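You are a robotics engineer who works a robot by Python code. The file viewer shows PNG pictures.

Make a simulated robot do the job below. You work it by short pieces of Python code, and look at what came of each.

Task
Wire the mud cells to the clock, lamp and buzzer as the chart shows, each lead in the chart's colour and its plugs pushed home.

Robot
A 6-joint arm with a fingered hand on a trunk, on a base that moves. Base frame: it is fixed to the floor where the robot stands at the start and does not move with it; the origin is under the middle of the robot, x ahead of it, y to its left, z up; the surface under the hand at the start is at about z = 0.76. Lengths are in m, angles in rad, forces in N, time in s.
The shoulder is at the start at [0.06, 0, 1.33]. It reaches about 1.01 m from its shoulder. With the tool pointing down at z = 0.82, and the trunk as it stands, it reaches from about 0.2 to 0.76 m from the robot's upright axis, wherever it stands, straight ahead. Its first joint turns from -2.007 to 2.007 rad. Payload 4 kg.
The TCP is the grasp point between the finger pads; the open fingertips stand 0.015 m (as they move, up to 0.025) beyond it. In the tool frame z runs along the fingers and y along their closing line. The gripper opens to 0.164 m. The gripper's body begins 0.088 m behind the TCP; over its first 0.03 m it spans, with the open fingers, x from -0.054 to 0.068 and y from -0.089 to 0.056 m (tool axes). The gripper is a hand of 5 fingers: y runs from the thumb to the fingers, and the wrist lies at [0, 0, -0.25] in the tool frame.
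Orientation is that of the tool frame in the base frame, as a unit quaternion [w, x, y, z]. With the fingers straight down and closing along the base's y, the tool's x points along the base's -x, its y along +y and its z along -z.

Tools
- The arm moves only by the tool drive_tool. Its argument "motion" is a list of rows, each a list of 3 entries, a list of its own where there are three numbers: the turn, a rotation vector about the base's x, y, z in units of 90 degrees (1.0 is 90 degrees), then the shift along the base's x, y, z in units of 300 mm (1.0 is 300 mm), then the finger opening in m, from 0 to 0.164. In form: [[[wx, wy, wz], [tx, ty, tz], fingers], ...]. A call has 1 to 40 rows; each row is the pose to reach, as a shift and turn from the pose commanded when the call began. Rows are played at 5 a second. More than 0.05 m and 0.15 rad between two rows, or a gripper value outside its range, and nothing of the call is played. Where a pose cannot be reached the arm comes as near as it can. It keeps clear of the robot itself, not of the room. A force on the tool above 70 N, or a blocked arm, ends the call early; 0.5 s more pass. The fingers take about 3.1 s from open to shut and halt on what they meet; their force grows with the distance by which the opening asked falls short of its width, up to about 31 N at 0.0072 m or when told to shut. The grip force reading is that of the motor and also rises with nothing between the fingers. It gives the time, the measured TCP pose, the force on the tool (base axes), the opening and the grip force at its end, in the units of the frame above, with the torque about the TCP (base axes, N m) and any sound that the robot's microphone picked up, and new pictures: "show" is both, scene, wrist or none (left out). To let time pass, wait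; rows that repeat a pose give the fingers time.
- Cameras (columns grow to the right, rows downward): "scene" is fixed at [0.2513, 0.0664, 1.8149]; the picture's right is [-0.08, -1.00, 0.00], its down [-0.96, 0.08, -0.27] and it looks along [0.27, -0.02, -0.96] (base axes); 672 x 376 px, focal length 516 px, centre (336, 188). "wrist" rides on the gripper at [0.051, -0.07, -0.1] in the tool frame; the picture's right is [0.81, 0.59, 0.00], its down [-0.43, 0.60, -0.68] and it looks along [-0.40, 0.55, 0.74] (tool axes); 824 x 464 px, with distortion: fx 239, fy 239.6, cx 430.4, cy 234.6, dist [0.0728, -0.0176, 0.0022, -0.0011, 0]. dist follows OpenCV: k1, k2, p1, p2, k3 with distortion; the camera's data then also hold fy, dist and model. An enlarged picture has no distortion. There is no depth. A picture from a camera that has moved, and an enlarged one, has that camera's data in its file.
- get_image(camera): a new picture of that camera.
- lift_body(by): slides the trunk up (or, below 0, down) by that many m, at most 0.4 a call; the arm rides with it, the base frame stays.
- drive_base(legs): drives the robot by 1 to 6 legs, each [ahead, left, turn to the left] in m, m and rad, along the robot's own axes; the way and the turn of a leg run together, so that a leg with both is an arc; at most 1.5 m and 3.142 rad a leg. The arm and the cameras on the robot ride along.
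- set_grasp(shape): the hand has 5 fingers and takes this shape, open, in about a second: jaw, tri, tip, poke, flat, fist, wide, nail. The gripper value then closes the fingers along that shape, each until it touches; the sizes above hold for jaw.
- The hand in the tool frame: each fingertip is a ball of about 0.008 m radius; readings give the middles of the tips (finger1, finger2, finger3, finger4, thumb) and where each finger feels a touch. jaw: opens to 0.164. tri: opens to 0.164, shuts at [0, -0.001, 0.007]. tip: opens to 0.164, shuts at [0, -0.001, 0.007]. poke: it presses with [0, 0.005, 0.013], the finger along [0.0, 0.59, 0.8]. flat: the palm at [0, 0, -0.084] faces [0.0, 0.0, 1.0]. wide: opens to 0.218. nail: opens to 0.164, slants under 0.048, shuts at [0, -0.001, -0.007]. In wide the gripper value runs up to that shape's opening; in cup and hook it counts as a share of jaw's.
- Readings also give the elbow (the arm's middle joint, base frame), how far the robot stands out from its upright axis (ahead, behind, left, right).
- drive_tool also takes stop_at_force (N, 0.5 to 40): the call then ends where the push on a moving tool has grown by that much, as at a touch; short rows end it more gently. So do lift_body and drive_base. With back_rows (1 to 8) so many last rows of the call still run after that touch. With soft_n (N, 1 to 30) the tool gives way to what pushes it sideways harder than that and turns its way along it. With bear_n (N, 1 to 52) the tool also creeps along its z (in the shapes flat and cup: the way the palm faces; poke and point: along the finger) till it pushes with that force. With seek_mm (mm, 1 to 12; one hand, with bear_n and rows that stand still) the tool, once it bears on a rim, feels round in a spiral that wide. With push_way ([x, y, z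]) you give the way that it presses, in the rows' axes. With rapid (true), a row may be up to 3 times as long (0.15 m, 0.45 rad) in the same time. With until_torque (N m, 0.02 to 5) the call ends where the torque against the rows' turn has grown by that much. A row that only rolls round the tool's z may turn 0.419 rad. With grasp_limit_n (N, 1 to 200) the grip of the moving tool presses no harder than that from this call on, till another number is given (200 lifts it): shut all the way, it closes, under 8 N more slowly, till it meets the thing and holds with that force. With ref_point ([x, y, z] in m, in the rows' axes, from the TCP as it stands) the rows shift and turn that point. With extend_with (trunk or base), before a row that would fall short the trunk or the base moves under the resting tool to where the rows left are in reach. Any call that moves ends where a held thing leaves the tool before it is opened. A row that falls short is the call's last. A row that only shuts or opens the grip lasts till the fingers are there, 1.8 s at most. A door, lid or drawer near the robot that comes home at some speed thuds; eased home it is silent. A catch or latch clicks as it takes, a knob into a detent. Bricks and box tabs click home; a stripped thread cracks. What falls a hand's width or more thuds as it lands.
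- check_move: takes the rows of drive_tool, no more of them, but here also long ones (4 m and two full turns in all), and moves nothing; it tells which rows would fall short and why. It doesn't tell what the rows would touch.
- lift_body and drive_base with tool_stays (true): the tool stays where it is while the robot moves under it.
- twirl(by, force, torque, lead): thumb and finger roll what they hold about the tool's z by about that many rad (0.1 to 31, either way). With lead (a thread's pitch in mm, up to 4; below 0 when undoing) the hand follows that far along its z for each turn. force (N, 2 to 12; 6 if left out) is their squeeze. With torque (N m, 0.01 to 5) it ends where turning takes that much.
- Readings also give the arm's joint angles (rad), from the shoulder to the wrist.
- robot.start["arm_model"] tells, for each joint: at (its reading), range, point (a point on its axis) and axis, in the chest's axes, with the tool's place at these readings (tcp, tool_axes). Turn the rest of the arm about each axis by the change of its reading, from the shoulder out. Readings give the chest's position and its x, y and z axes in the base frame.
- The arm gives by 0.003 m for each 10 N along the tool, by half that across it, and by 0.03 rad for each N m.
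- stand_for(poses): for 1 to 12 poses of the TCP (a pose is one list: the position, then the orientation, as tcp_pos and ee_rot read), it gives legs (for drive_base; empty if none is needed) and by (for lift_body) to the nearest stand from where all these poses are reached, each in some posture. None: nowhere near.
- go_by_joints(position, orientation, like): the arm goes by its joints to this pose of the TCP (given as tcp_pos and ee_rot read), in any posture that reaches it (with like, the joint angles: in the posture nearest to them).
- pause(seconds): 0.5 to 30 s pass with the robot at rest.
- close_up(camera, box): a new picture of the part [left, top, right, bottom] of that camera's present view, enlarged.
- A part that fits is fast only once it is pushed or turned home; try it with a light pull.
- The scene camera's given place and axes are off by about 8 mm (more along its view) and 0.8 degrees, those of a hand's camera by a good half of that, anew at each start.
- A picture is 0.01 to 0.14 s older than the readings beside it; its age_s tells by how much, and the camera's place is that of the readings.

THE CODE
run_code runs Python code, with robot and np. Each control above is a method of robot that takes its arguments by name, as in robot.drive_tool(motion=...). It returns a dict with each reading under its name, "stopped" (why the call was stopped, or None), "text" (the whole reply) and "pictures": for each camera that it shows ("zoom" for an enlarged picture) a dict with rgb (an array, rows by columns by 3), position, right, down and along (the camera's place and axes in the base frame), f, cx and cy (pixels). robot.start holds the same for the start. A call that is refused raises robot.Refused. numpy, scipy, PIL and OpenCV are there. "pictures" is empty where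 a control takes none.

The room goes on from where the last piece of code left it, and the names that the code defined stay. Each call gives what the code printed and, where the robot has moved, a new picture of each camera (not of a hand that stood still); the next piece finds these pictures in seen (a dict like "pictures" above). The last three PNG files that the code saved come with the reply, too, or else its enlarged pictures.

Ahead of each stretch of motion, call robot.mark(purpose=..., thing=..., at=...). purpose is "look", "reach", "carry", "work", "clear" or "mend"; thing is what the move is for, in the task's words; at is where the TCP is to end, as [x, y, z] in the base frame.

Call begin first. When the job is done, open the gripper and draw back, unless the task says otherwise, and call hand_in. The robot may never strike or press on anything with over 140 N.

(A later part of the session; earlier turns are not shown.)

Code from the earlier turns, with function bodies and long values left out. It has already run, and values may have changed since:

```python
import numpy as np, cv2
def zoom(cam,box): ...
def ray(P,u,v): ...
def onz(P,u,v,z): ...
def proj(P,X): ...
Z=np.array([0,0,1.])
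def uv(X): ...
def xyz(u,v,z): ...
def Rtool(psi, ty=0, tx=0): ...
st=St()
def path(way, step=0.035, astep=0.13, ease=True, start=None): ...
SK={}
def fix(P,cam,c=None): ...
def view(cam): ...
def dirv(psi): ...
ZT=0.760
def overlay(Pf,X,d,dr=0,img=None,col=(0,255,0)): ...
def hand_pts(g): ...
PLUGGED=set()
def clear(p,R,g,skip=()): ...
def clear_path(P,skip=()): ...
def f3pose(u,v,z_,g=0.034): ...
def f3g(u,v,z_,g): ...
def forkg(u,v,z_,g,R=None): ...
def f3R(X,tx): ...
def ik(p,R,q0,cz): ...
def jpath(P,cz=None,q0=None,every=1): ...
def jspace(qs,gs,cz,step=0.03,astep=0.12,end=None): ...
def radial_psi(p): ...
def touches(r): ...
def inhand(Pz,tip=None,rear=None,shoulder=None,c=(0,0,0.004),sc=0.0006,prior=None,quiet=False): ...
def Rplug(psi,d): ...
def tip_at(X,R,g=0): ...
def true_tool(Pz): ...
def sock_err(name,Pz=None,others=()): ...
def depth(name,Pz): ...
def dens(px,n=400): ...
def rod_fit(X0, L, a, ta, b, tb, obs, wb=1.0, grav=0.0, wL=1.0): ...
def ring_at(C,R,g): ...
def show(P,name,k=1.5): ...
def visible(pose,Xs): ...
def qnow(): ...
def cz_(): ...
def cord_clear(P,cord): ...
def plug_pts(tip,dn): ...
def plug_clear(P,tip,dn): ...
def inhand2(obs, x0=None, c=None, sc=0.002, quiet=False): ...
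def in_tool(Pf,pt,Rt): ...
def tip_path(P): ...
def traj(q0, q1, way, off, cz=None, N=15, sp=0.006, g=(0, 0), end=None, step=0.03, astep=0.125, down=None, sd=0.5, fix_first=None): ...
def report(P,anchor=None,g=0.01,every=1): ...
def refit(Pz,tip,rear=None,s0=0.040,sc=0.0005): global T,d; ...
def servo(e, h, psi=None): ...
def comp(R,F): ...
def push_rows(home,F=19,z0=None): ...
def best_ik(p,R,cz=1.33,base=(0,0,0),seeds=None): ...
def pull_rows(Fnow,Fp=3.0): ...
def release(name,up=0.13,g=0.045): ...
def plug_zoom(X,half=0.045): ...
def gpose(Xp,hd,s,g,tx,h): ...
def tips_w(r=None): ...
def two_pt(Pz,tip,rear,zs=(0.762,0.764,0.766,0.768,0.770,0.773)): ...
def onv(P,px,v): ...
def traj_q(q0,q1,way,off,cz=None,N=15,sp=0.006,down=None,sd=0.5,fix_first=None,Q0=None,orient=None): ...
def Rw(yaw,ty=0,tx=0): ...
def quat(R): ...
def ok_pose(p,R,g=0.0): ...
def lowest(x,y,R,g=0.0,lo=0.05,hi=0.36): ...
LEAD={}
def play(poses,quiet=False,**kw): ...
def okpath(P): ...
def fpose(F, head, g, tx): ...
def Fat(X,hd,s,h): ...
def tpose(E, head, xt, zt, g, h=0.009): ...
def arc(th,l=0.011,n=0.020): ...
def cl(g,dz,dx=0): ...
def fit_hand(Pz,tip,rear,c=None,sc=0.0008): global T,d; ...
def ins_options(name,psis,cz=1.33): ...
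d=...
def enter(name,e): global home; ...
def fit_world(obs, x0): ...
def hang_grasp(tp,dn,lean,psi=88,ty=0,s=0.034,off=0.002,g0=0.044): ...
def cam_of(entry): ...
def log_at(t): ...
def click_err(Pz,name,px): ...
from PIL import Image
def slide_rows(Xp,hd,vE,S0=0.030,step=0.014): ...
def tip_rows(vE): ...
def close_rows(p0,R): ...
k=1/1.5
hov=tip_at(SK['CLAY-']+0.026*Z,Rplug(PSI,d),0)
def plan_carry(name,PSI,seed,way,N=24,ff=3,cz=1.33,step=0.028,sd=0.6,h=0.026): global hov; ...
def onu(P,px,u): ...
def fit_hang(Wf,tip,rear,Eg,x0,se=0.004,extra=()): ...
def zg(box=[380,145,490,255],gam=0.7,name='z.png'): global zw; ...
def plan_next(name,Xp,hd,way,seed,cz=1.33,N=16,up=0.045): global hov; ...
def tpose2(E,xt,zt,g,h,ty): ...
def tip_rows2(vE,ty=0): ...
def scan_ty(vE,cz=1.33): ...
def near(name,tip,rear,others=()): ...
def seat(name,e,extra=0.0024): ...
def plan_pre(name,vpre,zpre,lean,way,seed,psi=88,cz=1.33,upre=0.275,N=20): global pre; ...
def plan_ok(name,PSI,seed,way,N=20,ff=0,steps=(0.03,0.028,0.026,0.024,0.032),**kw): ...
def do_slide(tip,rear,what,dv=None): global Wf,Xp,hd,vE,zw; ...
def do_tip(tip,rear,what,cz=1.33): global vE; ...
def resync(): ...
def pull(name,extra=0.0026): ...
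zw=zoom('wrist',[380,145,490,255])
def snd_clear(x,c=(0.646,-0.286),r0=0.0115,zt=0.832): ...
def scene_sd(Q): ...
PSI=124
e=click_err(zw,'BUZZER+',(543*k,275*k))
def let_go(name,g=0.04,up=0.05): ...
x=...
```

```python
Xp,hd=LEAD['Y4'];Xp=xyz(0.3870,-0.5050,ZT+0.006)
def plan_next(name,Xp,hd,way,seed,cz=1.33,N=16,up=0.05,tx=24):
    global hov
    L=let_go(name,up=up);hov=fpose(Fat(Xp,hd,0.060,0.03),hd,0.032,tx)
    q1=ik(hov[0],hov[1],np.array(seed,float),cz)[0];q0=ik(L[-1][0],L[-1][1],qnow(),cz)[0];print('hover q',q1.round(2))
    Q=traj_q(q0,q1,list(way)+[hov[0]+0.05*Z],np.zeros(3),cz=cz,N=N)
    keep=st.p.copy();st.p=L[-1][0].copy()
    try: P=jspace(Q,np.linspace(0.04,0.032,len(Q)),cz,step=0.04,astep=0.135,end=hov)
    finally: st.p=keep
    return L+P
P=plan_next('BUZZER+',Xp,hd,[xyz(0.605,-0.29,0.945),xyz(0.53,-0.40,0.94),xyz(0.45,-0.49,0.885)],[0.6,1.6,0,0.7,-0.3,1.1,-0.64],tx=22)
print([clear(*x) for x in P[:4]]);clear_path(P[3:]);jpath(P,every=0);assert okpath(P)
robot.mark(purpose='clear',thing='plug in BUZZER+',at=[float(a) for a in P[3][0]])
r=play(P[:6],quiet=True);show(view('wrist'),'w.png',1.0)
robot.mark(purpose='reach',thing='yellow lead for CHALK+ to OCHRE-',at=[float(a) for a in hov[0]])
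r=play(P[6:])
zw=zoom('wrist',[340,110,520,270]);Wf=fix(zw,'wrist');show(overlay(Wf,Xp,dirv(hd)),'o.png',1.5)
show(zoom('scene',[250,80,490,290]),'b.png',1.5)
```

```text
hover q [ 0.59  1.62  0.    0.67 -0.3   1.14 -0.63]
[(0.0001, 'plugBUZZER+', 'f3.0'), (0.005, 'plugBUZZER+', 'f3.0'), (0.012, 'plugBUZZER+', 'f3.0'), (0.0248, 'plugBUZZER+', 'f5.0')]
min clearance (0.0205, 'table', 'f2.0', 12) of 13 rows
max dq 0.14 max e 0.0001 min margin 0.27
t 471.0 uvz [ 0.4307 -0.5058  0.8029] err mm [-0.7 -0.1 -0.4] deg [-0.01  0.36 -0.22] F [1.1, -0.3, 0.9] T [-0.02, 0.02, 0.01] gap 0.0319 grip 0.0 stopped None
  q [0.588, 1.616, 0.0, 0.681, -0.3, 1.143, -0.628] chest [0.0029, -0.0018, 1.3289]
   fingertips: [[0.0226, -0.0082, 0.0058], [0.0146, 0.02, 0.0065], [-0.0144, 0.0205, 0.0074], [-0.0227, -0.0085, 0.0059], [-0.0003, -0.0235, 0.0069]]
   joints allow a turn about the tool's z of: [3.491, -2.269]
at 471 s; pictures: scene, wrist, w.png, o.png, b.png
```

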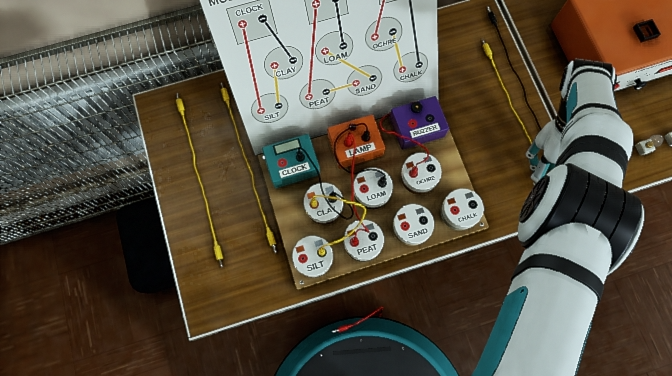

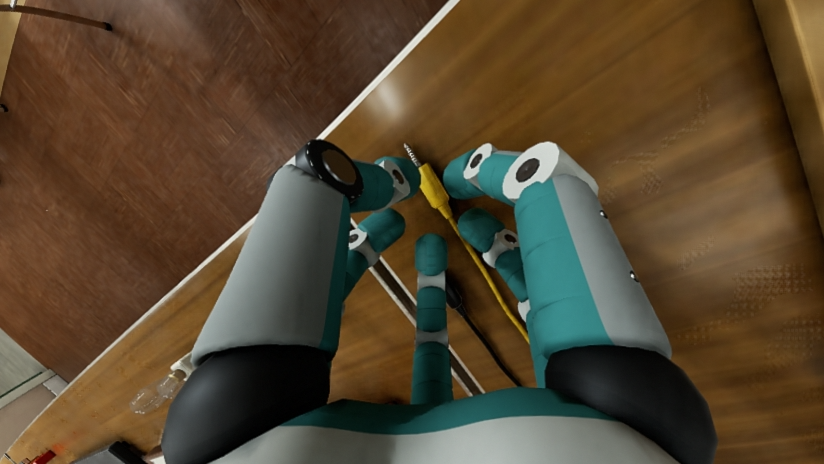

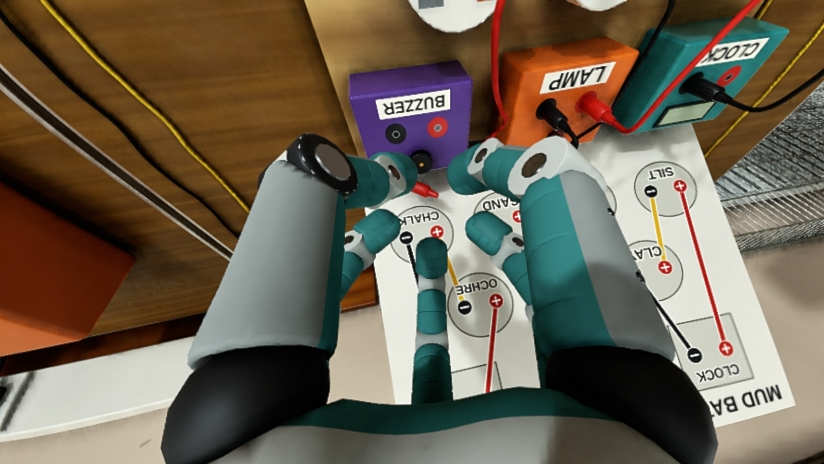

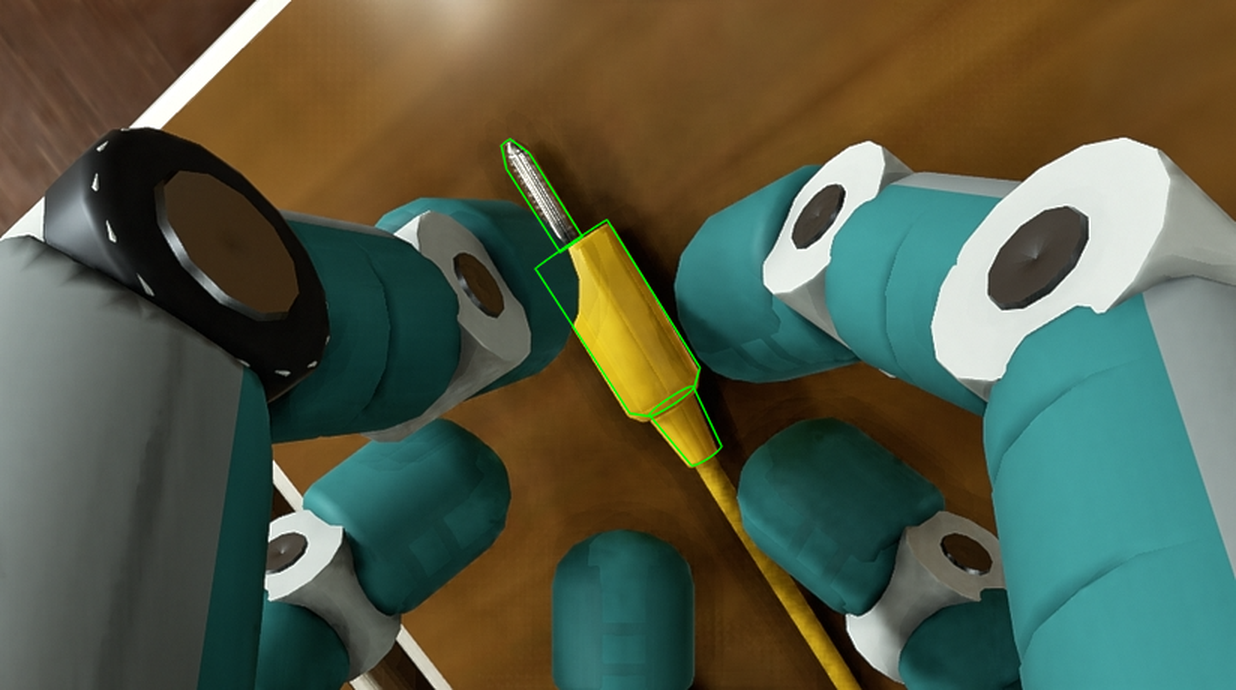

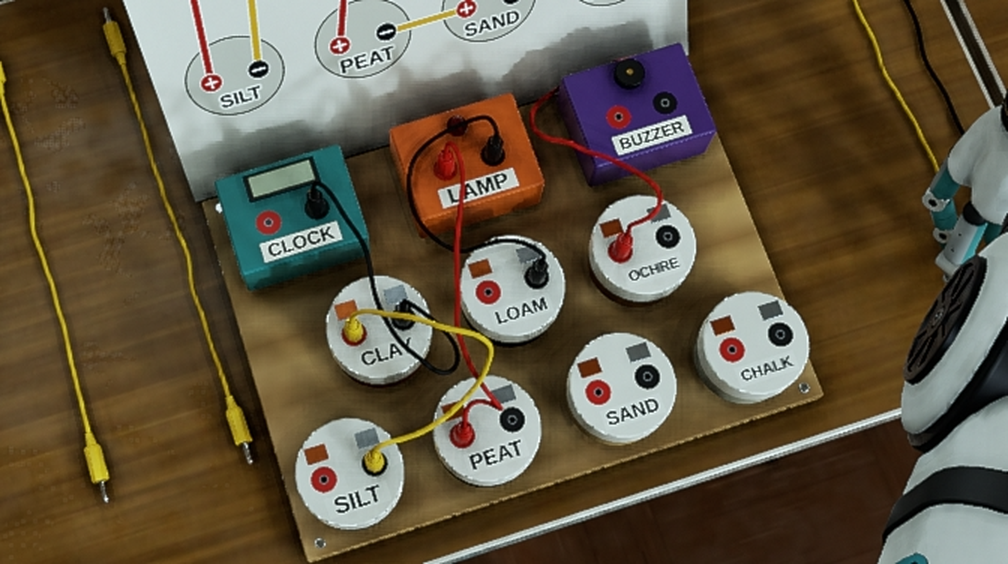

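```python
PLUGGED.discard('BUZZER+')
for l in st.log[-2:]: print(l['text'][:700],'\n')
zb=zoom('scene',[365,85,455,165]);show(zb,'zb.png',1.5)
im=Image.open('w.png').crop((330,100,560,260)).resize((1150,800),Image.LANCZOS);im.save('w2.png')
```

```text
clock: 468.1
tcp_pos: [0.6543, -0.1526, 0.9448]
ee_rot: [0.019, 0.379, 0.916, 0.127]
force: [-0.3, 0.8, 0.0]
torque: [0.02, 0.05, -0.01]
finger_gap: 0.0375
finger_force: 0.1
shape: jaw
fingertips: [[0.0257, -0.0096, 0.0057], [0.0162, 0.0246, 0.0075], [-0.0157, 0.0222, 0.0071], [-0.0257, -0.0081, 0.0065], [-0.0008, -0.0266, 0.0071]]
joint angles: [0.356, 1.007, 0.0, 1.478, 0.426, 0.649, -1.482]
elbow: [0.3569, -0.108, 1.4849]
joints allow a turn about the tool's z of: [4.363, -1.396]
trunk travel left (down, up): [-0.858, 0.132]
robot x, y, heading: [0.0017, 0.0022, 0.003]
stands out: [0.719, 0.308, 0.308, 0.308]
chest position: [0.0026, 0.0004, 1.3293]
chest axes: [[1.0, 0.0001, -0.0022], [- 

clock: 471.0
tcp_pos: [0.5331, -0.3964, 0.8029]
ee_rot: [-0.123, 0.62, 0.761, -0.15]
force: [1.1, -0.3, 0.9]
torque: [-0.02, 0.02, 0.01]
finger_gap: 0.0319
finger_force: 0.0
shape: jaw
fingertips: [[0.0226, -0.0082, 0.0058], [0.0146, 0.02, 0.0065], [-0.0144, 0.0205, 0.0074], [-0.0227, -0.0085, 0.0059], [-0.0003, -0.0235, 0.0069]]
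joint angles: [0.588, 1.616, 0.0, 0.681, -0.3, 1.143, -0.628]
elbow: [0.3544, -0.1937, 1.2736]
joints allow a turn about the tool's z of: [3.491, -2.269]
trunk travel left (down, up): [-0.858, 0.132]
robot x, y, heading: [0.0017, 0.0022, 0.003]
stands out: [0.689, 0.308, 0.308, 0.461]
chest position: [0.0029, -0.0018, 1.3289]
chest axes: [[1.0, 0.0, -0.002], [0.0, 1
at 471 s; pictures: zb.png, w2.png
```

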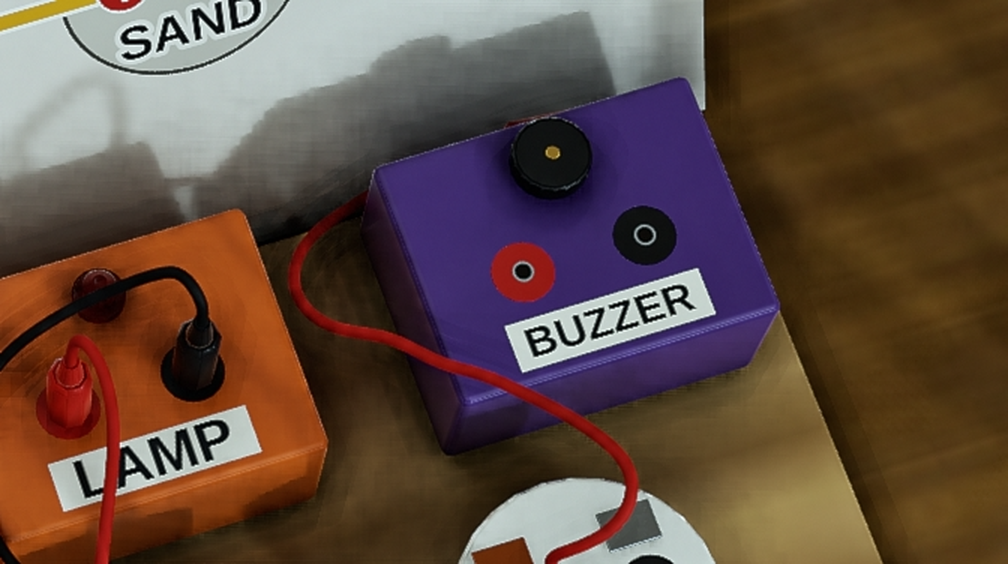

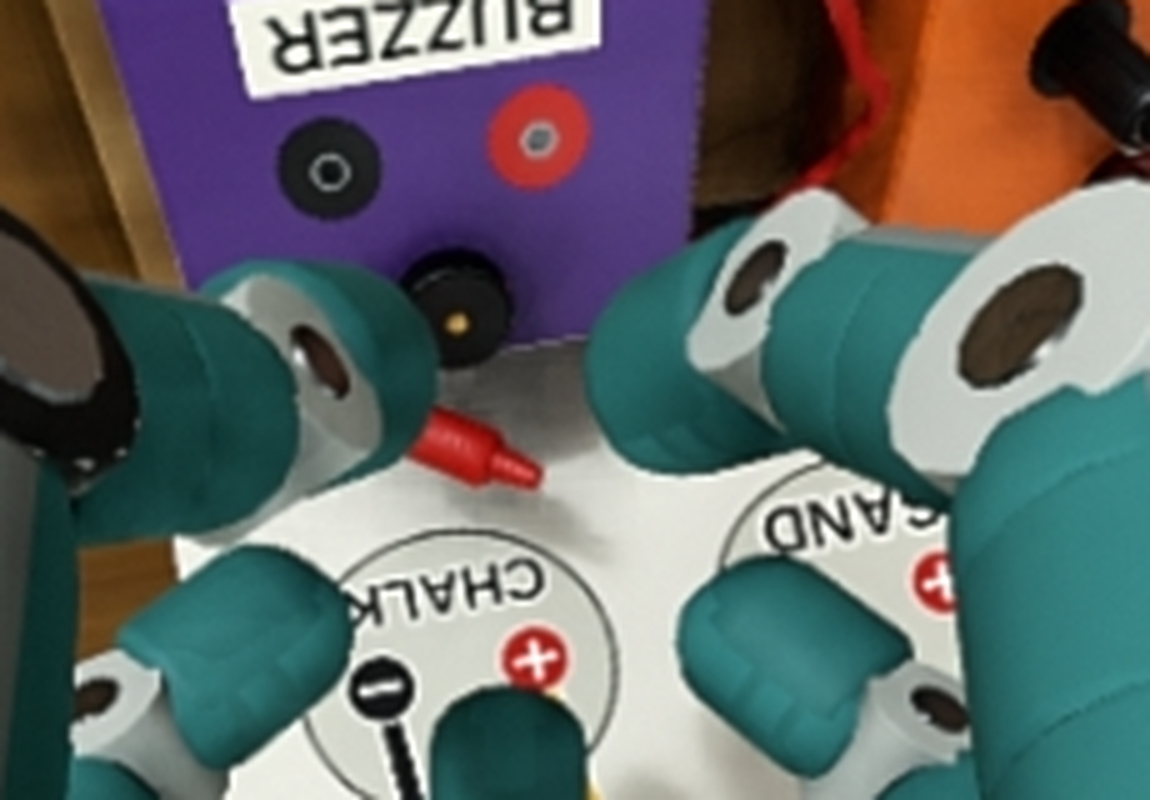

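```python
Sb=fix(zb,'scene');CP=[(555,560),(600,535),(632,495),(615,450),(560,412),(490,377),(420,355),(375,335),(325,325),(297,290),(300,250),(330,215),(365,197)]
for z_ in (0.83,0.86,0.885): print(z_,[uv(onz(Sb,a*k,b*k,z_))[:2].round(3).tolist() for a,b in CP[:7]])
tgt=ring_at(xyz(0.562,-0.25,0.935),Rtool(30,0,0),0.05)
q1=ik(tgt[0],tgt[1],np.array([0.2,1,0,1.6,0,0.5,0.9]),1.33)[0];print(q1.round(2))
Q=traj_q(qnow(),q1,[st.p+0.06*Z,xyz(0.48,-0.42,0.93),xyz(0.54,-0.31,0.945)],np.zeros(3),N=14)
P=jspace(Q,np.linspace(0.032,0.05,len(Q)),1.33,step=0.04,astep=0.135,end=tgt);clear_path(P[1:]);jpath(P,every=0);assert okpath(P)
robot.mark(purpose='mend',thing='red lead whose plug came out of BUZZER+',at=[float(a) for a in tgt[0]])
r=play(P)
zw=zoom('wrist',[290,20,590,260]);show(zw,'z.png',1.5)
```

```text
0.83 [[0.531, -0.243], [0.535, -0.258], [0.543, -0.27], [0.557, -0.271], [0.573, -0.26], [0.589, -0.244], [0.602, -0.227]]
0.86 [[0.523, -0.235], [0.526, -0.249], [0.535, -0.262], [0.549, -0.262], [0.564, -0.251], [0.579, -0.236], [0.591, -0.22]]
0.885 [[0.517, -0.229], [0.52, -0.243], [0.528, -0.255], [0.541, -0.255], [0.556, -0.244], [0.571, -0.23], [0.583, -0.214]]
[ 0.21  0.93  0.    1.64 -0.    0.57  0.61]
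min clearance (0.0624, 'plugOCHRE+', 'f4.0', 9) of 10 rows
max dq 0.13 max e 0.0000 min margin 0.27
t 473.7 uvz [ 0.5634 -0.2488  0.9408] err mm [ 1.1  1.5 -0.2] deg [ 0.11  0.04 -0.03] F [0.1, 0.0, 0.2] T [-0.01, 0.03, -0.02] gap 0.0484 grip 0.0 stopped None
  q [0.213, 0.923, 0.0, 1.648, 0.003, 0.571, 0.604] chest [0.004, 0.0002, 1.3289]
   fingertips: [[0.0307, -0.0091, 0.0067], [0.0187, 0.0261, 0.0071], [-0.0187, 0.0267, 0.0065], [-0.0311, -0.0092, 0.007], [-0.0002, -0.0332, 0.0075]]
   joints allow a turn about the tool's z of: [2.269, -3.491]
at 474 s; pictures: scene, wrist, z.png
```

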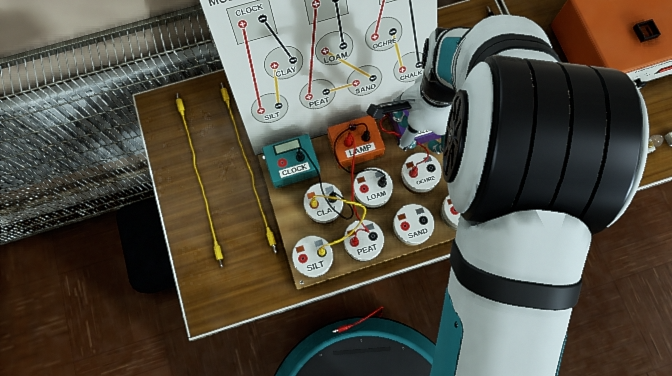

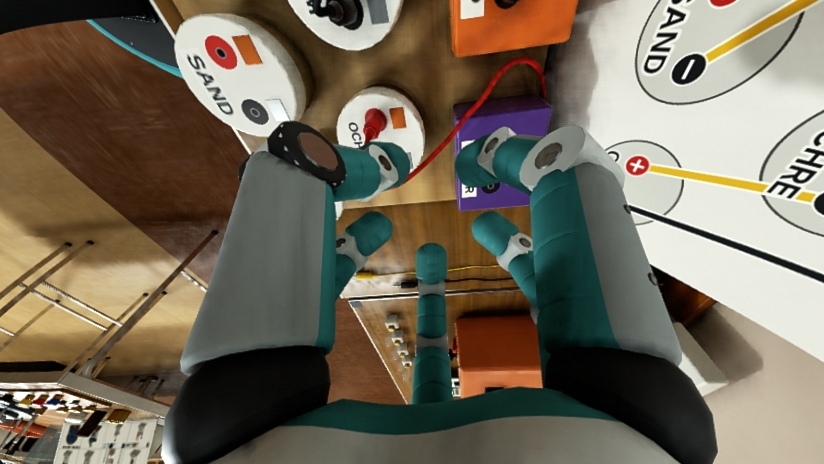

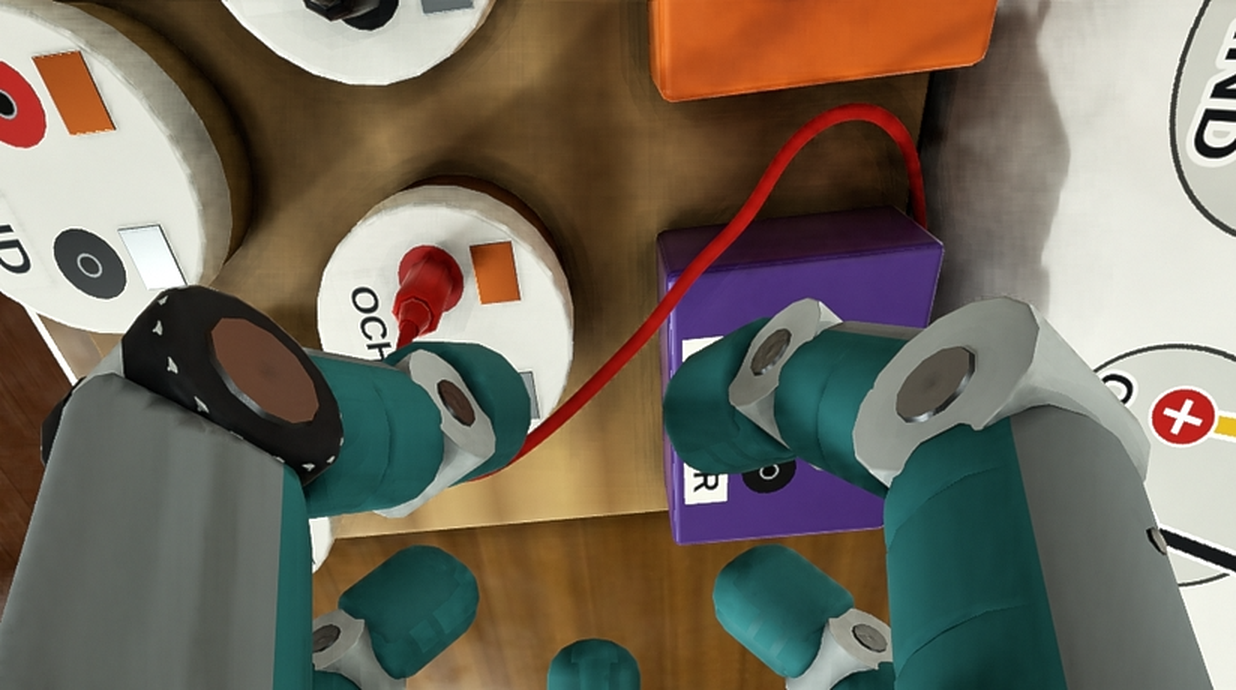

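```python
Wf=fix(zw,'wrist');WP=np.array([(440,490),(480,477),(530,440),(580,398),(640,340),(700,268),(745,215),(780,165),(815,125),(860,110),(900,135),(917,185),(921,222)])*k
t=np.linspace(0,len(WP)-1,600);WD=np.c_[np.interp(t,range(len(WP)),WP[:,0]),np.interp(t,range(len(WP)),WP[:,1])]
CORD=[]
for a,b in CP:
    zs_=np.arange(0.775,0.91,0.0005);X=[onz(Sb,a*k,b*k,z_) for z_ in zs_];dd=[np.linalg.norm(WD-proj(Wf,x),axis=1).min() for x in X];i=int(np.argmin(dd));print((a,b),uv(X[i]).round(4),round(dd[i],1));CORD.append(X[i])
```

```text
(555, 560) [ 0.5463 -0.2571  0.775 ] 56.8
(600, 535) [ 0.5497 -0.2727  0.775 ] 30.1
(632, 495) [ 0.5587 -0.2863  0.775 ] 2.0
(615, 450) [ 0.5368 -0.2507  0.8995] 1.2
(560, 412) [ 0.5529 -0.2418  0.8945] 0.2
(490, 377) [ 0.5759 -0.2336  0.8705] 0.2
(420, 355) [ 0.5958 -0.223   0.8475] 0.2
(375, 335) [ 0.605  -0.2126  0.8485] 0.2
(325, 325) [ 0.6212 -0.2056  0.8235] 0.1
(297, 290) [ 0.6327 -0.2007  0.827 ] 0.1
(300, 250) [ 0.6526 -0.2103  0.8055] 2.6
(330, 215) [ 0.6197 -0.1984  0.9095] 1.5
(365, 197) [ 0.6694 -0.2384  0.789 ] 1.9
at 474 s; pictures: none, as the robot has not moved
```

```python
Cd=np.array([xyz(0.518,-0.231,0.859),xyz(0.519,-0.238,0.88),xyz(0.526,-0.250,0.895)]+CORD[3:10]);t=np.linspace(0,len(Cd)-1,200);Cd=np.array([np.interp(t,range(len(Cd)),Cd[:,i]) for i in range(3)]).T
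def cord_clear(x,Cd=Cd):
    H,lab=hand_pts(x[2]);Q=x[0]+H[:,:3]@x[1].T;dd=np.linalg.norm(Q[:,None]-Cd[None],axis=2).min(1)-H[:,3]-0.00175;return round(float(dd.min()),4),lab[dd.argmin()]
for ps in (20,30):
  for g in (0.04,0.046):
    for hp in ((0.563,-0.2383),(0.570,-0.2358)):
        R=Rtool(ps,0,0);C=xyz(hp[0],hp[1],0.85)-R[:,1]*0.25*(g/2+0.008)
        print(ps,g,hp,clear(*ring_at(C,R,g)),min(cord_clear(ring_at(C+h*Z,R,g)) for h in (0,0.01,0.02,0.03,0.04,0.05)),[cord_clear(ring_at(C+R[:,1]*0.004,R,g_)) for g_ in (0.025,0.008)])
```

```text
20 0.04 (0.563, -0.2383) (-0.0079, 'plugOCHRE+', 'f4.1') (-0.009, 'f4.1') [(-0.0096, 'f4.1'), (-0.0067, 'f4.1')]
20 0.04 (0.57, -0.2358) (-0.0032, 'plugOCHRE+', 'f4.1') (-0.0045, 'f4.1') [(-0.0044, 'f4.1'), (-0.0038, 'f1.0')]
20 0.046 (0.563, -0.2383) (-0.0106, 'plugOCHRE+', 'f4.0') (-0.0095, 'f4.1') [(-0.009, 'f4.1'), (-0.0062, 'f4.1')]
20 0.046 (0.57, -0.2358) (-0.0057, 'plugOCHRE+', 'f4.1') (-0.0048, 'f4.1') [(-0.0039, 'f4.1'), (-0.0031, 'f1.0')]
30 0.04 (0.563, -0.2383) (-0.0031, 'plugOCHRE+', 'f4.1') (-0.0092, 'f4.1') [(-0.0089, 'f4.1'), (-0.0116, 'f4.1')]
30 0.04 (0.57, -0.2358) (-0.0011, 'plugOCHRE+', 'f4.1') (-0.0114, 'f4.1') [(-0.0102, 'f4.1'), (-0.0071, 'f4.1')]
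30 0.046 (0.563, -0.2383) (-0.004, 'plugOCHRE+', 'f4.0') (-0.0096, 'f4.0') [(-0.0093, 'f4.1'), (-0.0116, 'f4.1')]
30 0.046 (0.57, -0.2358) (-0.0032, 'plugOCHRE+', 'f4.1') (-0.0102, 'f4.1') [(-0.01, 'f4.1'), (-0.0068, 'f4.1')]
at 474 s; pictures: none, as the robot has not moved
```

```python
def windows(x,Cd):
    # finger gaps through which the cord leaves the hand
    p,R,g=x;L=(Cd-p)@R;r_=np.hypot(L[:,0],L[:,1]);i=r_.argmin();o=[]
    for seg in (range(i,-1,-1),range(i,len(L))):
        for j in seg:
            rr=0.011+max(0,0.006-L[j,2])*1.0
            if r_[j]>rr: break
        az=np.degrees(np.arctan2(L[j,0],L[j,1]));o.append((int(np.round(az/72))%5,round(az),round(L[j,2],3)))
    return round(r_[i],4),round(L[i,2],4),o
Hc={g:hand_pts(g) for g in (0.036,0.044,0.052)}
rng=np.random.default_rng(0);best=[]
Cs=Cd[::3]
for it in range(2500):
    ps=rng.uniform(-20,100);ty=rng.uniform(-10,35);tx=rng.uniform(-20,20);g=rng.choice([0.036,0.044,0.052]);i=rng.integers(85,125);h=rng.uniform(0.014,0.03)
    R=Rtool(ps,ty,tx);C=Cd[i]+R[:,2]*h+R[:,0]*rng.uniform(-0.008,0.008)+R[:,1]*rng.uniform(-0.01,0.01);x=ring_at(C,R,g)
    w=windows(x,Cd)
    if w[0]>0.009 or w[1]>-0.008 or w[2][0][0]==w[2][1][0] or max(w[2][0][2],w[2][1][2])>-0.004: continue
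    H=Hc[g][0];Q=x[0]+H[:,:3]@R.T
    c1=min((np.linalg.norm((Q-R[:,2]*b_)[:,None]-Cs[None],axis=2).min(1)-H[:,3]-0.00175).min() for b_ in (0,0.01,0.02,0.03))
    if c1<-0.001: continue
    c2=clear(*x);best.append((round(min(c1,c2[0]-0.004),4),round(c1,4),c2,round(ps),round(ty),round(tx),g,uv(C).round(4).tolist(),w))
best.sort(key=lambda b:-b[0])
for b in best[:10]: print(b)
```

```text
(0.0051, np.float64(0.0058), (0.0091, 'BUZZER', 'f2.0'), 45, -3, 9, np.float64(0.052), [0.5678, -0.2391, 0.8441], (np.float64(0.008), np.float64(-0.0278), [(3, -139, np.float64(-0.031)), (1, 80, np.float64(-0.006))]))
(np.float64(0.0045), np.float64(0.0045), (0.0173, 'plugOCHRE+', 'f4.0'), 20, 35, 18, np.float64(0.052), [0.542, -0.2315, 0.8729], (np.float64(0.0064), np.float64(-0.0176), [(4, -69, np.float64(-0.011)), (1, 75, np.float64(-0.013))]))
(np.float64(0.004), np.float64(0.004), (0.0206, 'plugOCHRE+', 'f4.0'), 32, 24, 18, np.float64(0.052), [0.5391, -0.2349, 0.8797], (np.float64(0.0073), np.float64(-0.0139), [(4, -77, np.float64(-0.005)), (1, 59, np.float64(-0.008))]))
(np.float64(0.0034), np.float64(0.0034), (0.0111, 'plugOCHRE+', 'f4.0'), 13, 22, 18, np.float64(0.052), [0.5365, -0.2344, 0.8714], (np.float64(0.0036), np.float64(-0.0227), [(4, -82, np.float64(-0.004)), (1, 84, np.float64(-0.012))]))
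(np.float64(0.0034), np.float64(0.0034), (0.0083, 'plugOCHRE+', 'f4.0'), 14, 23, 10, np.float64(0.052), [0.5374, -0.2313, 0.8691], (np.float64(0.009), np.float64(-0.0243), [(4, -71, np.float64(-0.008)), (1, 74, np.float64(-0.013))]))
(0.0033, np.float64(0.0037), (0.0073, 'BUZZER', 'f1.0'), -14, 8, -7, np.float64(0.044), [0.5777, -0.2419, 0.8444], (np.float64(0.0083), np.float64(-0.018), [(4, -64, np.float64(-0.038)), (2, 153, np.float64(-0.004))]))
(np.float64(0.003), np.float64(0.003), (0.0084, 'BUZZER', 'f2.0'), 65, 5, -2, np.float64(0.036), [0.5879, -0.2342, 0.8399], (np.float64(0.0047), np.float64(-0.0141), [(3, -136, np.float64(-0.047)), (1, 76, np.float64(-0.004))]))
(np.float64(0.0029), np.float64(0.0029), (0.0078, 'BUZZER', 'f2.0'), 79, 12, 4, np.float64(0.052), [0.5837, -0.2379, 0.8421], (np.float64(0.0051), np.float64(-0.0147), [(3, -145, np.float64(-0.042)), (1, 62, np.float64(-0.005))]))
(np.float64(0.0027), np.float64(0.0027), (0.0073, 'LAMP', 'f1.0'), 86, 13, -6, np.float64(0.044), [0.5969, -0.2369, 0.84], (np.float64(0.009), np.float64(-0.0111), [(3, -154, np.float64(-0.051)), (1, 70, np.float64(-0.006))]))
(0.0025, np.float64(0.0062), (0.0065, 'plugOCHRE+', 'f4.0'), -10, 16, -20, np.float64(0.052), [0.5684, -0.2455, 0.853], (np.float64(0.0051), np.float64(-0.017), [(4, -63, np.float64(-0.025)), (2, 139, np.float64(-0.008))]))
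at 474 s; pictures: none, as the robot has not moved
```

```python
R=Rtool(45,-3,9);C=xyz(0.5678,-0.2391,0.8441)
P=path([ring_at(C-R[:,2]*0.06,R,0.052),ring_at(C-R[:,2]*0.03,R,0.052),ring_at(C,R,0.052)],step=0.018);print([cord_clear(x) for x in P]);clear_path(P);assert okpath(P)
robot.mark(purpose='mend',thing='red lead, hook its cord',at=[float(a) for a in P[-1][0]])
r=play(P)
zw=zoom('wrist',[330,120,540,320]);Wf=fix(zw,'wrist');im=zw['rgb'].copy()
for x in Cd[::6]: cv2.circle(im,tuple(int(a) for a in proj(Wf,x)),2,(0,255,0),-1)
show(im,'z.png',1.3)
```

```text
[(0.0222, 'f4.0'), (0.0159, 'f4.0'), (0.0079, 'f4.0'), (0.0025, 'f4.0'), (0.0044, 'f4.0'), (0.0067, 'f4.1'), (0.0064, 'f1.0'), (0.008, 'f1.0')]
min clearance (0.0088, 'BUZZER', 'f2.0', 7) of 8 rows
t 475.7 uvz [ 0.569  -0.2391  0.8506] err mm [0.5 1.  0.6] deg [0.35 0.27 0.35] F [0.6, 0.9, -0.5] T [-0.01, -0.01, -0.01] gap 0.0501 grip 0.1 stopped None
  q [0.239, 1.203, 0.0, 1.382, 0.162, 0.7, 0.18] chest [0.0033, 0.0019, 1.3296]
   fingertips: [[0.0321, -0.01, 0.0072], [0.0184, 0.0268, 0.007], [-0.0207, 0.0279, 0.007], [-0.0319, -0.0117, 0.0067], [0.0, -0.0342, 0.0074]]
   joints allow a turn about the tool's z of: [2.793, -3.142]
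at 476 s; pictures: scene, wrist, z.png
```

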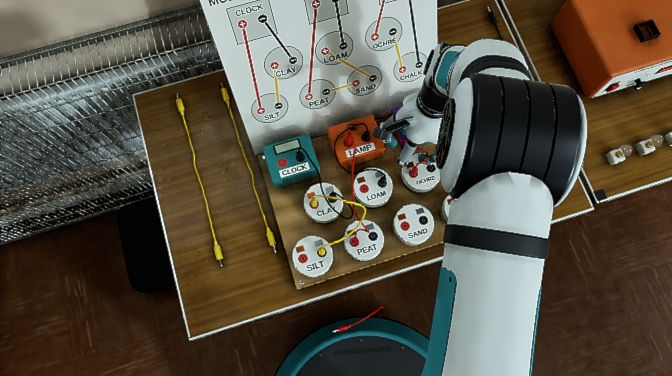

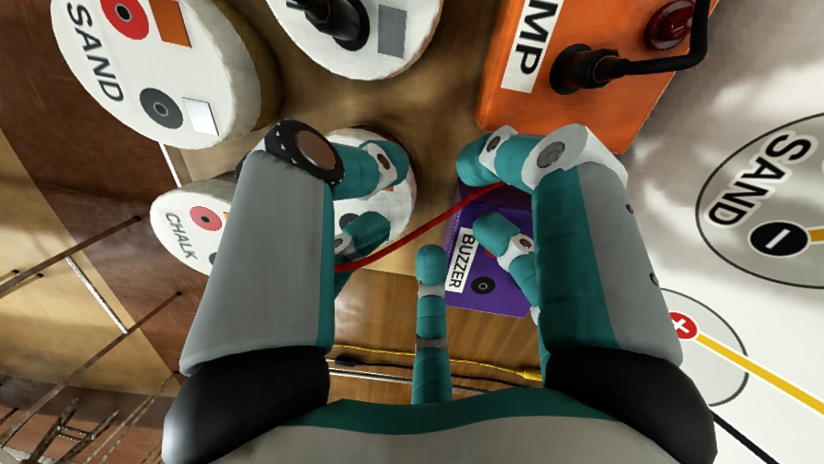

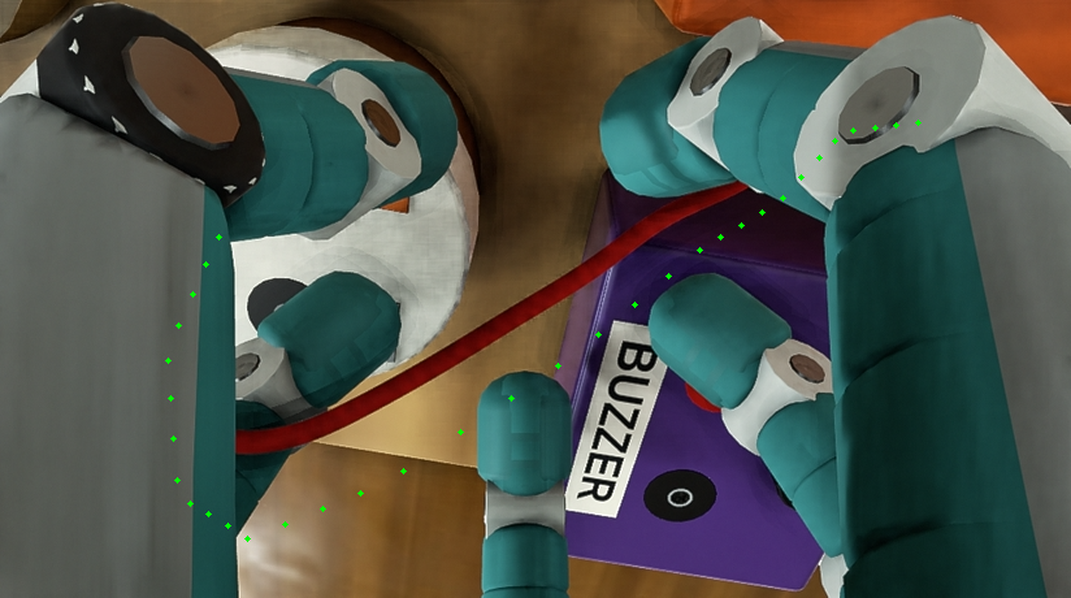

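```python
WP2=np.array([(237,442),(300,432),(380,395),(470,342),(560,288),(640,233),(700,200),(745,185)])/1.3
t=np.linspace(0,len(WP2)-1,600);WD2=np.c_[np.interp(t,range(len(WP2)),WP2[:,0]),np.interp(t,range(len(WP2)),WP2[:,1])]
pt,Rt=true_tool(zw)
for a,b in CP[2:9]:
    zs_=np.arange(0.80,0.91,0.0005);X=[onz(Sb,a*k,b*k,z_) for z_ in zs_];dd=[np.linalg.norm(WD2-proj(Wf,x),axis=1).min() for x in X];i=int(np.argmin(dd));print((a,b),uv(X[i]).round(4),round(dd[i],1),'tool',(Rt.T@(X[i]-pt)).round(4))
zs=zoom('scene',[365,85,455,185]);show(zs,'zs.png',1.5)
```

```text
(632, 495) [ 0.5315 -0.2586  0.8715] 0.3 tool [-0.0382 -0.0161 -0.0221]
(615, 450) [ 0.5663 -0.2792  0.8   ] 11.1 tool [-0.0321  0.0344  0.0425]
(560, 412) [ 0.5824 -0.2679  0.8   ] 21.3 tool [-0.0128  0.038   0.0429]
(490, 377) [ 0.5991 -0.2519  0.8   ] 28.5 tool [0.0103 0.0388 0.044 ]
(420, 355) [ 0.612  -0.2345  0.8   ] 17.1 tool [0.0317 0.0359 0.0457]
(375, 335) [ 0.6156 -0.2196  0.8185] 27.2 tool [0.0458 0.0252 0.0294]
(325, 325) [ 0.6296 -0.2107  0.8   ] 81.6 tool [0.0609 0.032  0.0479]
at 476 s; pictures: zs.png
```

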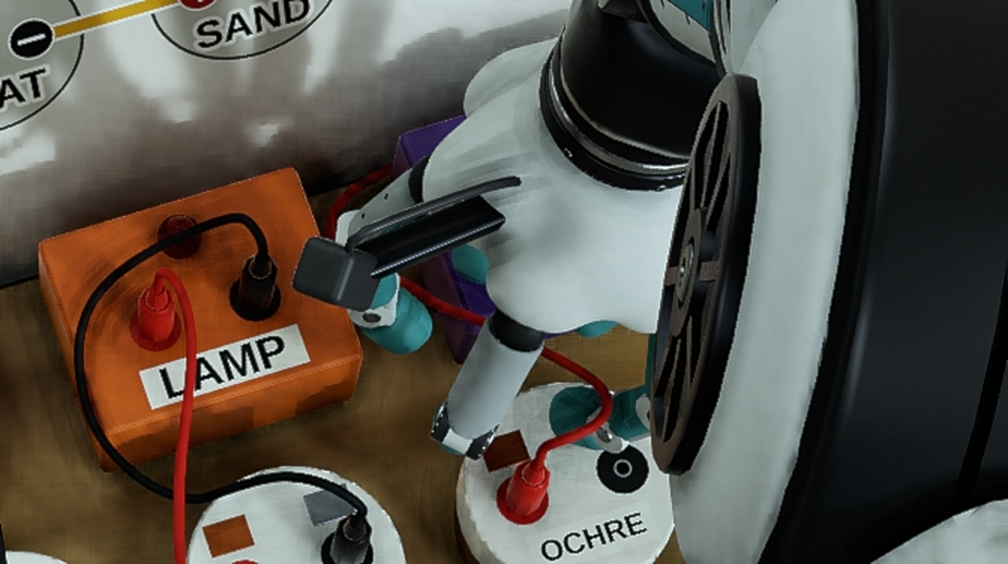

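```python
Ss=fix(zs,'scene')
for a,b in [(570,437),(600,420),(606,398),(580,372),(547,353),(515,335),(485,318),(440,303),(400,282)]:
    zs_=np.arange(0.80,0.91,0.0005);X=[onz(Ss,a*k,b*k,z_) for z_ in zs_];dd=[np.linalg.norm(WD2-proj(Wf,x),axis=1).min() for x in X];i=int(np.argmin(dd));print((a,b),uv(X[i]).round(4),round(dd[i],1),'tool',(Rt.T@(X[i]-pt)).round(4))
# distance from the apparent width of the cord
for px,w in (((300,432),24),((470,342),25),((640,233),22)):
    dist=0.0035*Wf['f']/(w/1.3);X=Wf['position']+ray(Wf,px[0]/1.3,px[1]/1.3)/np.linalg.norm(ray(Wf,px[0]/1.3,px[1]/1.3))*dist;print(px,round(dist,3),(Rt.T@(X-pt)).round(4))
print(uv(onz(Ss,*(np.array([522,503])*k),0.822)))
```

```text
(570, 437) [ 0.5408 -0.2608  0.8   ] 75.8 tool [-0.037   0.0037  0.0473]
(600, 420) [ 0.5232 -0.2526  0.8745] 27.5 tool [-0.0396 -0.0265 -0.0235]
(606, 398) [ 0.5304 -0.2578  0.873 ] 0.3 tool [-0.0382 -0.0176 -0.0234]
(580, 372) [ 0.5482 -0.2586  0.8515] 0.1 tool [-0.0275 -0.0009 -0.0037]
(547, 353) [ 0.5673 -0.2581  0.822 ] 0.0 tool [-0.0153  0.017   0.0239]
(515, 335) [ 0.5842 -0.2552  0.8   ] 2.3 tool [-0.0025  0.0306  0.0447]
(485, 318) [ 0.5939 -0.247   0.8   ] 8.0 tool [0.0101 0.0317 0.0452]
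(440, 303) [ 0.6046 -0.2331  0.8   ] 0.8 tool [0.0275 0.0297 0.0465]
(400, 282) [ 0.598  -0.2092  0.8545] 6.5 tool [ 0.0427 -0.0002 -0.0031]
(300, 432) 0.106 [-0.0223 -0.0227 -0.034 ]
(470, 342) 0.101 [ 0.0018 -0.0159 -0.0251]
(640, 233) 0.115 [ 0.0255 -0.0048 -0.0054]
[ 0.5167 -0.2301  0.822 ]
at 476 s; pictures: none, as the robot has not moved
```

```python
r=play([(st.p,st.R,0.004)],grasp_limit_n=8);view('wrist')
zw=zoom('wrist',[330,120,540,320]);show(zw,'z.png',1.3)
zs=zoom('scene',[365,85,455,185]);show(zs,'zs.png',1.5)
```

```text
t 478.0 uvz [ 0.5689 -0.2392  0.8509] err mm [0.4 0.9 0.9] deg [0.3  0.12 0.34] F [0.6, 0.4, 0.4] T [-0.01, 0.01, 0.02] gap 0.0055 grip 0.0 stopped None
  q [0.239, 1.201, 0.0, 1.384, 0.162, 0.698, 0.18] chest [0.0031, 0.0019, 1.3296]
   mean force: [0.05, 0.0, 0.03]
   fingertips: [[0.0127, -0.0037, 0.0072], [0.0055, 0.0093, 0.0066], [-0.0079, 0.0099, 0.0065], [-0.0117, -0.0042, 0.0075], [0.0002, -0.0108, 0.0069]]
   joints allow a turn about the tool's z of: [2.793, -3.142]
at 478 s; pictures: scene, wrist, z.png, zs.png
```

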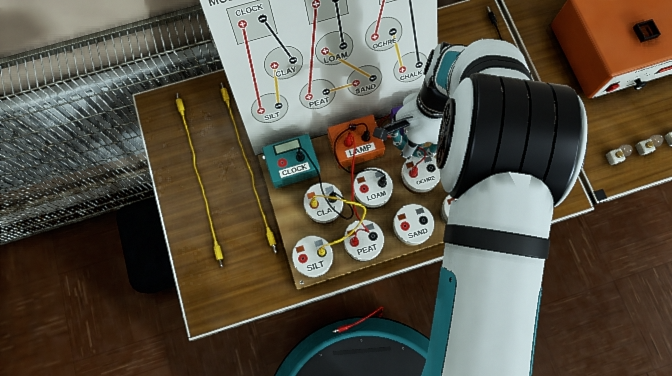

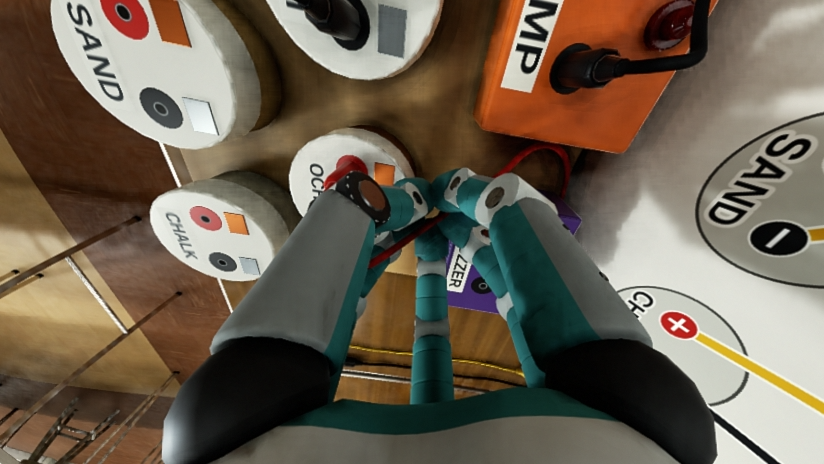

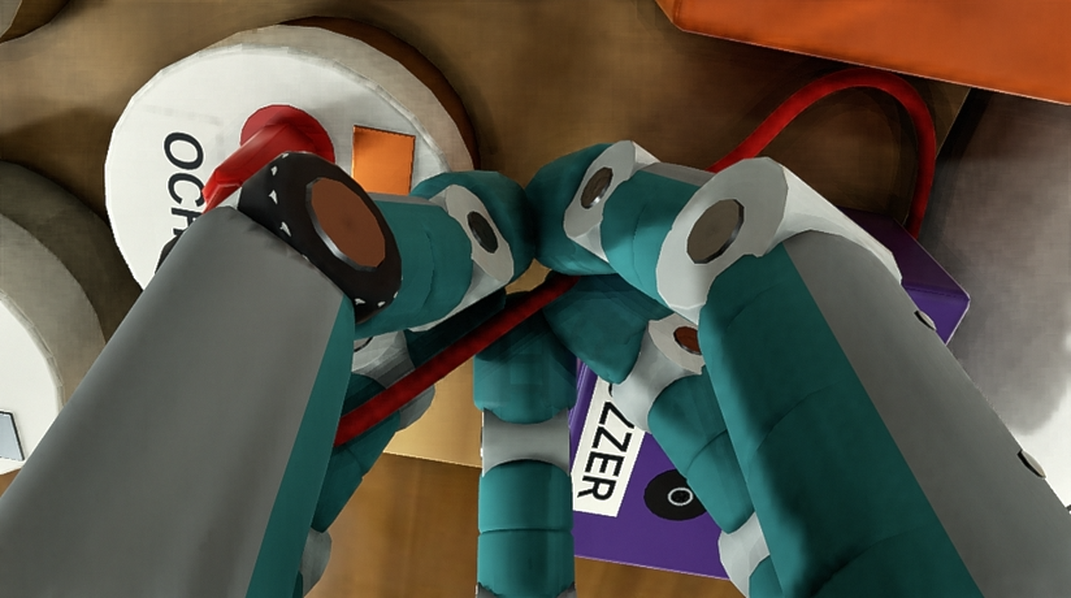

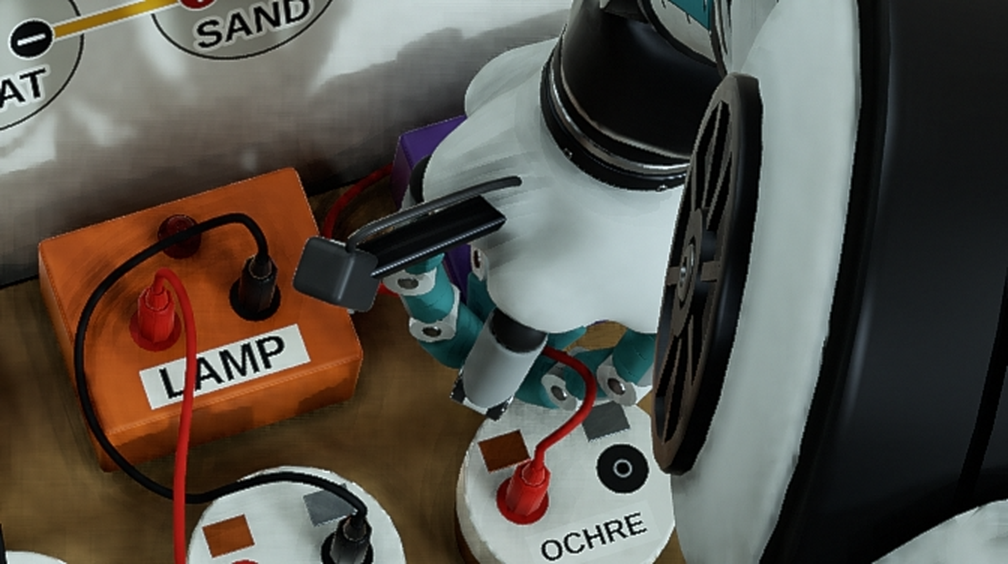

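```python
R1_=Rtool(50,0,4)
P=path([ring_at(xyz(0.582,-0.238,0.90),R1_,0.002),ring_at(xyz(0.60,-0.24,0.97),R1_,0.002),ring_at(xyz(0.595,-0.24,1.03),R1_,0.002)],step=0.02);clear_path(P[1:]);jpath(P,every=0);assert okpath(P)
robot.mark(purpose='mend',thing='red lead, lift its plug out from behind the buzzer',at=[float(a) for a in P[-1][0]])
r=play(P,stop_at_force=2.5)
zs=zoom('scene',[345,45,475,195]);show(zs,'zs.png',1.5)
```

```text
min clearance (0.0343, 'plugOCHRE+', 'f5.0', 0) of 10 rows
max dq 0.05 max e 0.0001 min margin 0.56
t 481.6 uvz [ 0.5853 -0.2376  0.9118] err mm [ 1.   1.  -0.3] deg [ 0.16 -0.06  0.06] F [-0.4, -0.4, -1.2] T [-0.05, 0.01, -0.01] gap 0.0001 grip 7.8 stopped stopped in row 5: the force on the tool changed by as much as was asked; the commanded pose now lies on the row's line, as far along as the tool got
  q [0.188, 1.044, 0.0, 1.492, 0.04, 0.67, 0.251] chest [0.0031, 0.0021, 1.3296]
   fingertips: [[0.0086, -0.006, 0.0085], [0.0041, 0.0041, 0.0094], [-0.0066, 0.0089, 0.0127], [-0.0095, -0.0021, 0.0112], [-0.0003, -0.0047, 0.0092]]
   joints allow a turn about the tool's z of: [2.618, -3.142]
   stopped in row 5: the force on the tool changed by as much as was asked; the commanded pose now lies on the row's line, as far along as the tool got
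at 482 s; pictures: scene, wrist, zs.png
```

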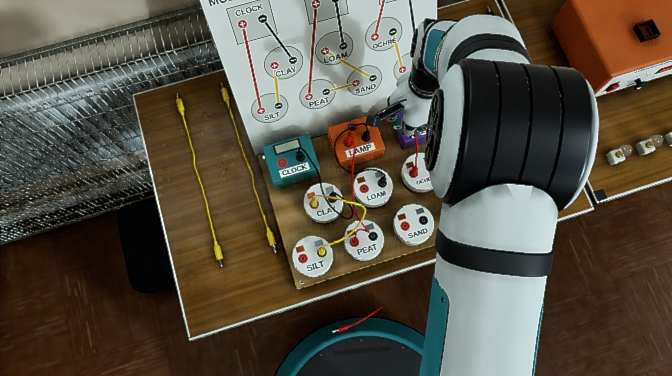

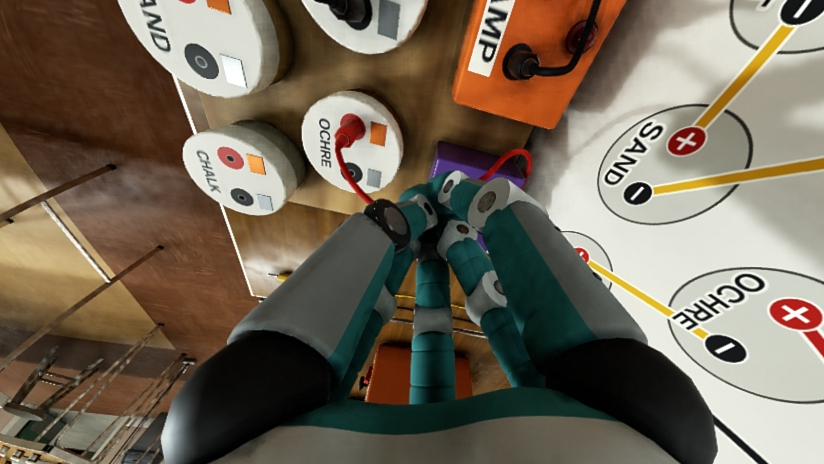

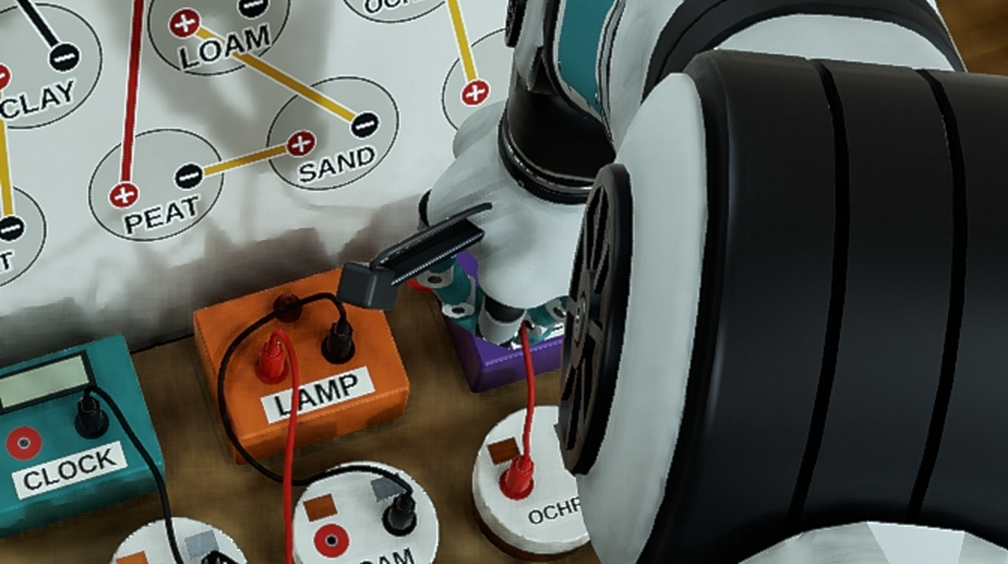

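```python
zw=zoom('wrist',[330,120,540,320]);show(np.clip((zw['rgb']/255.)**0.7*255,0,255).astype(np.uint8),'z.png',1.5)
```

```text
at 482 s; pictures: z.png
```

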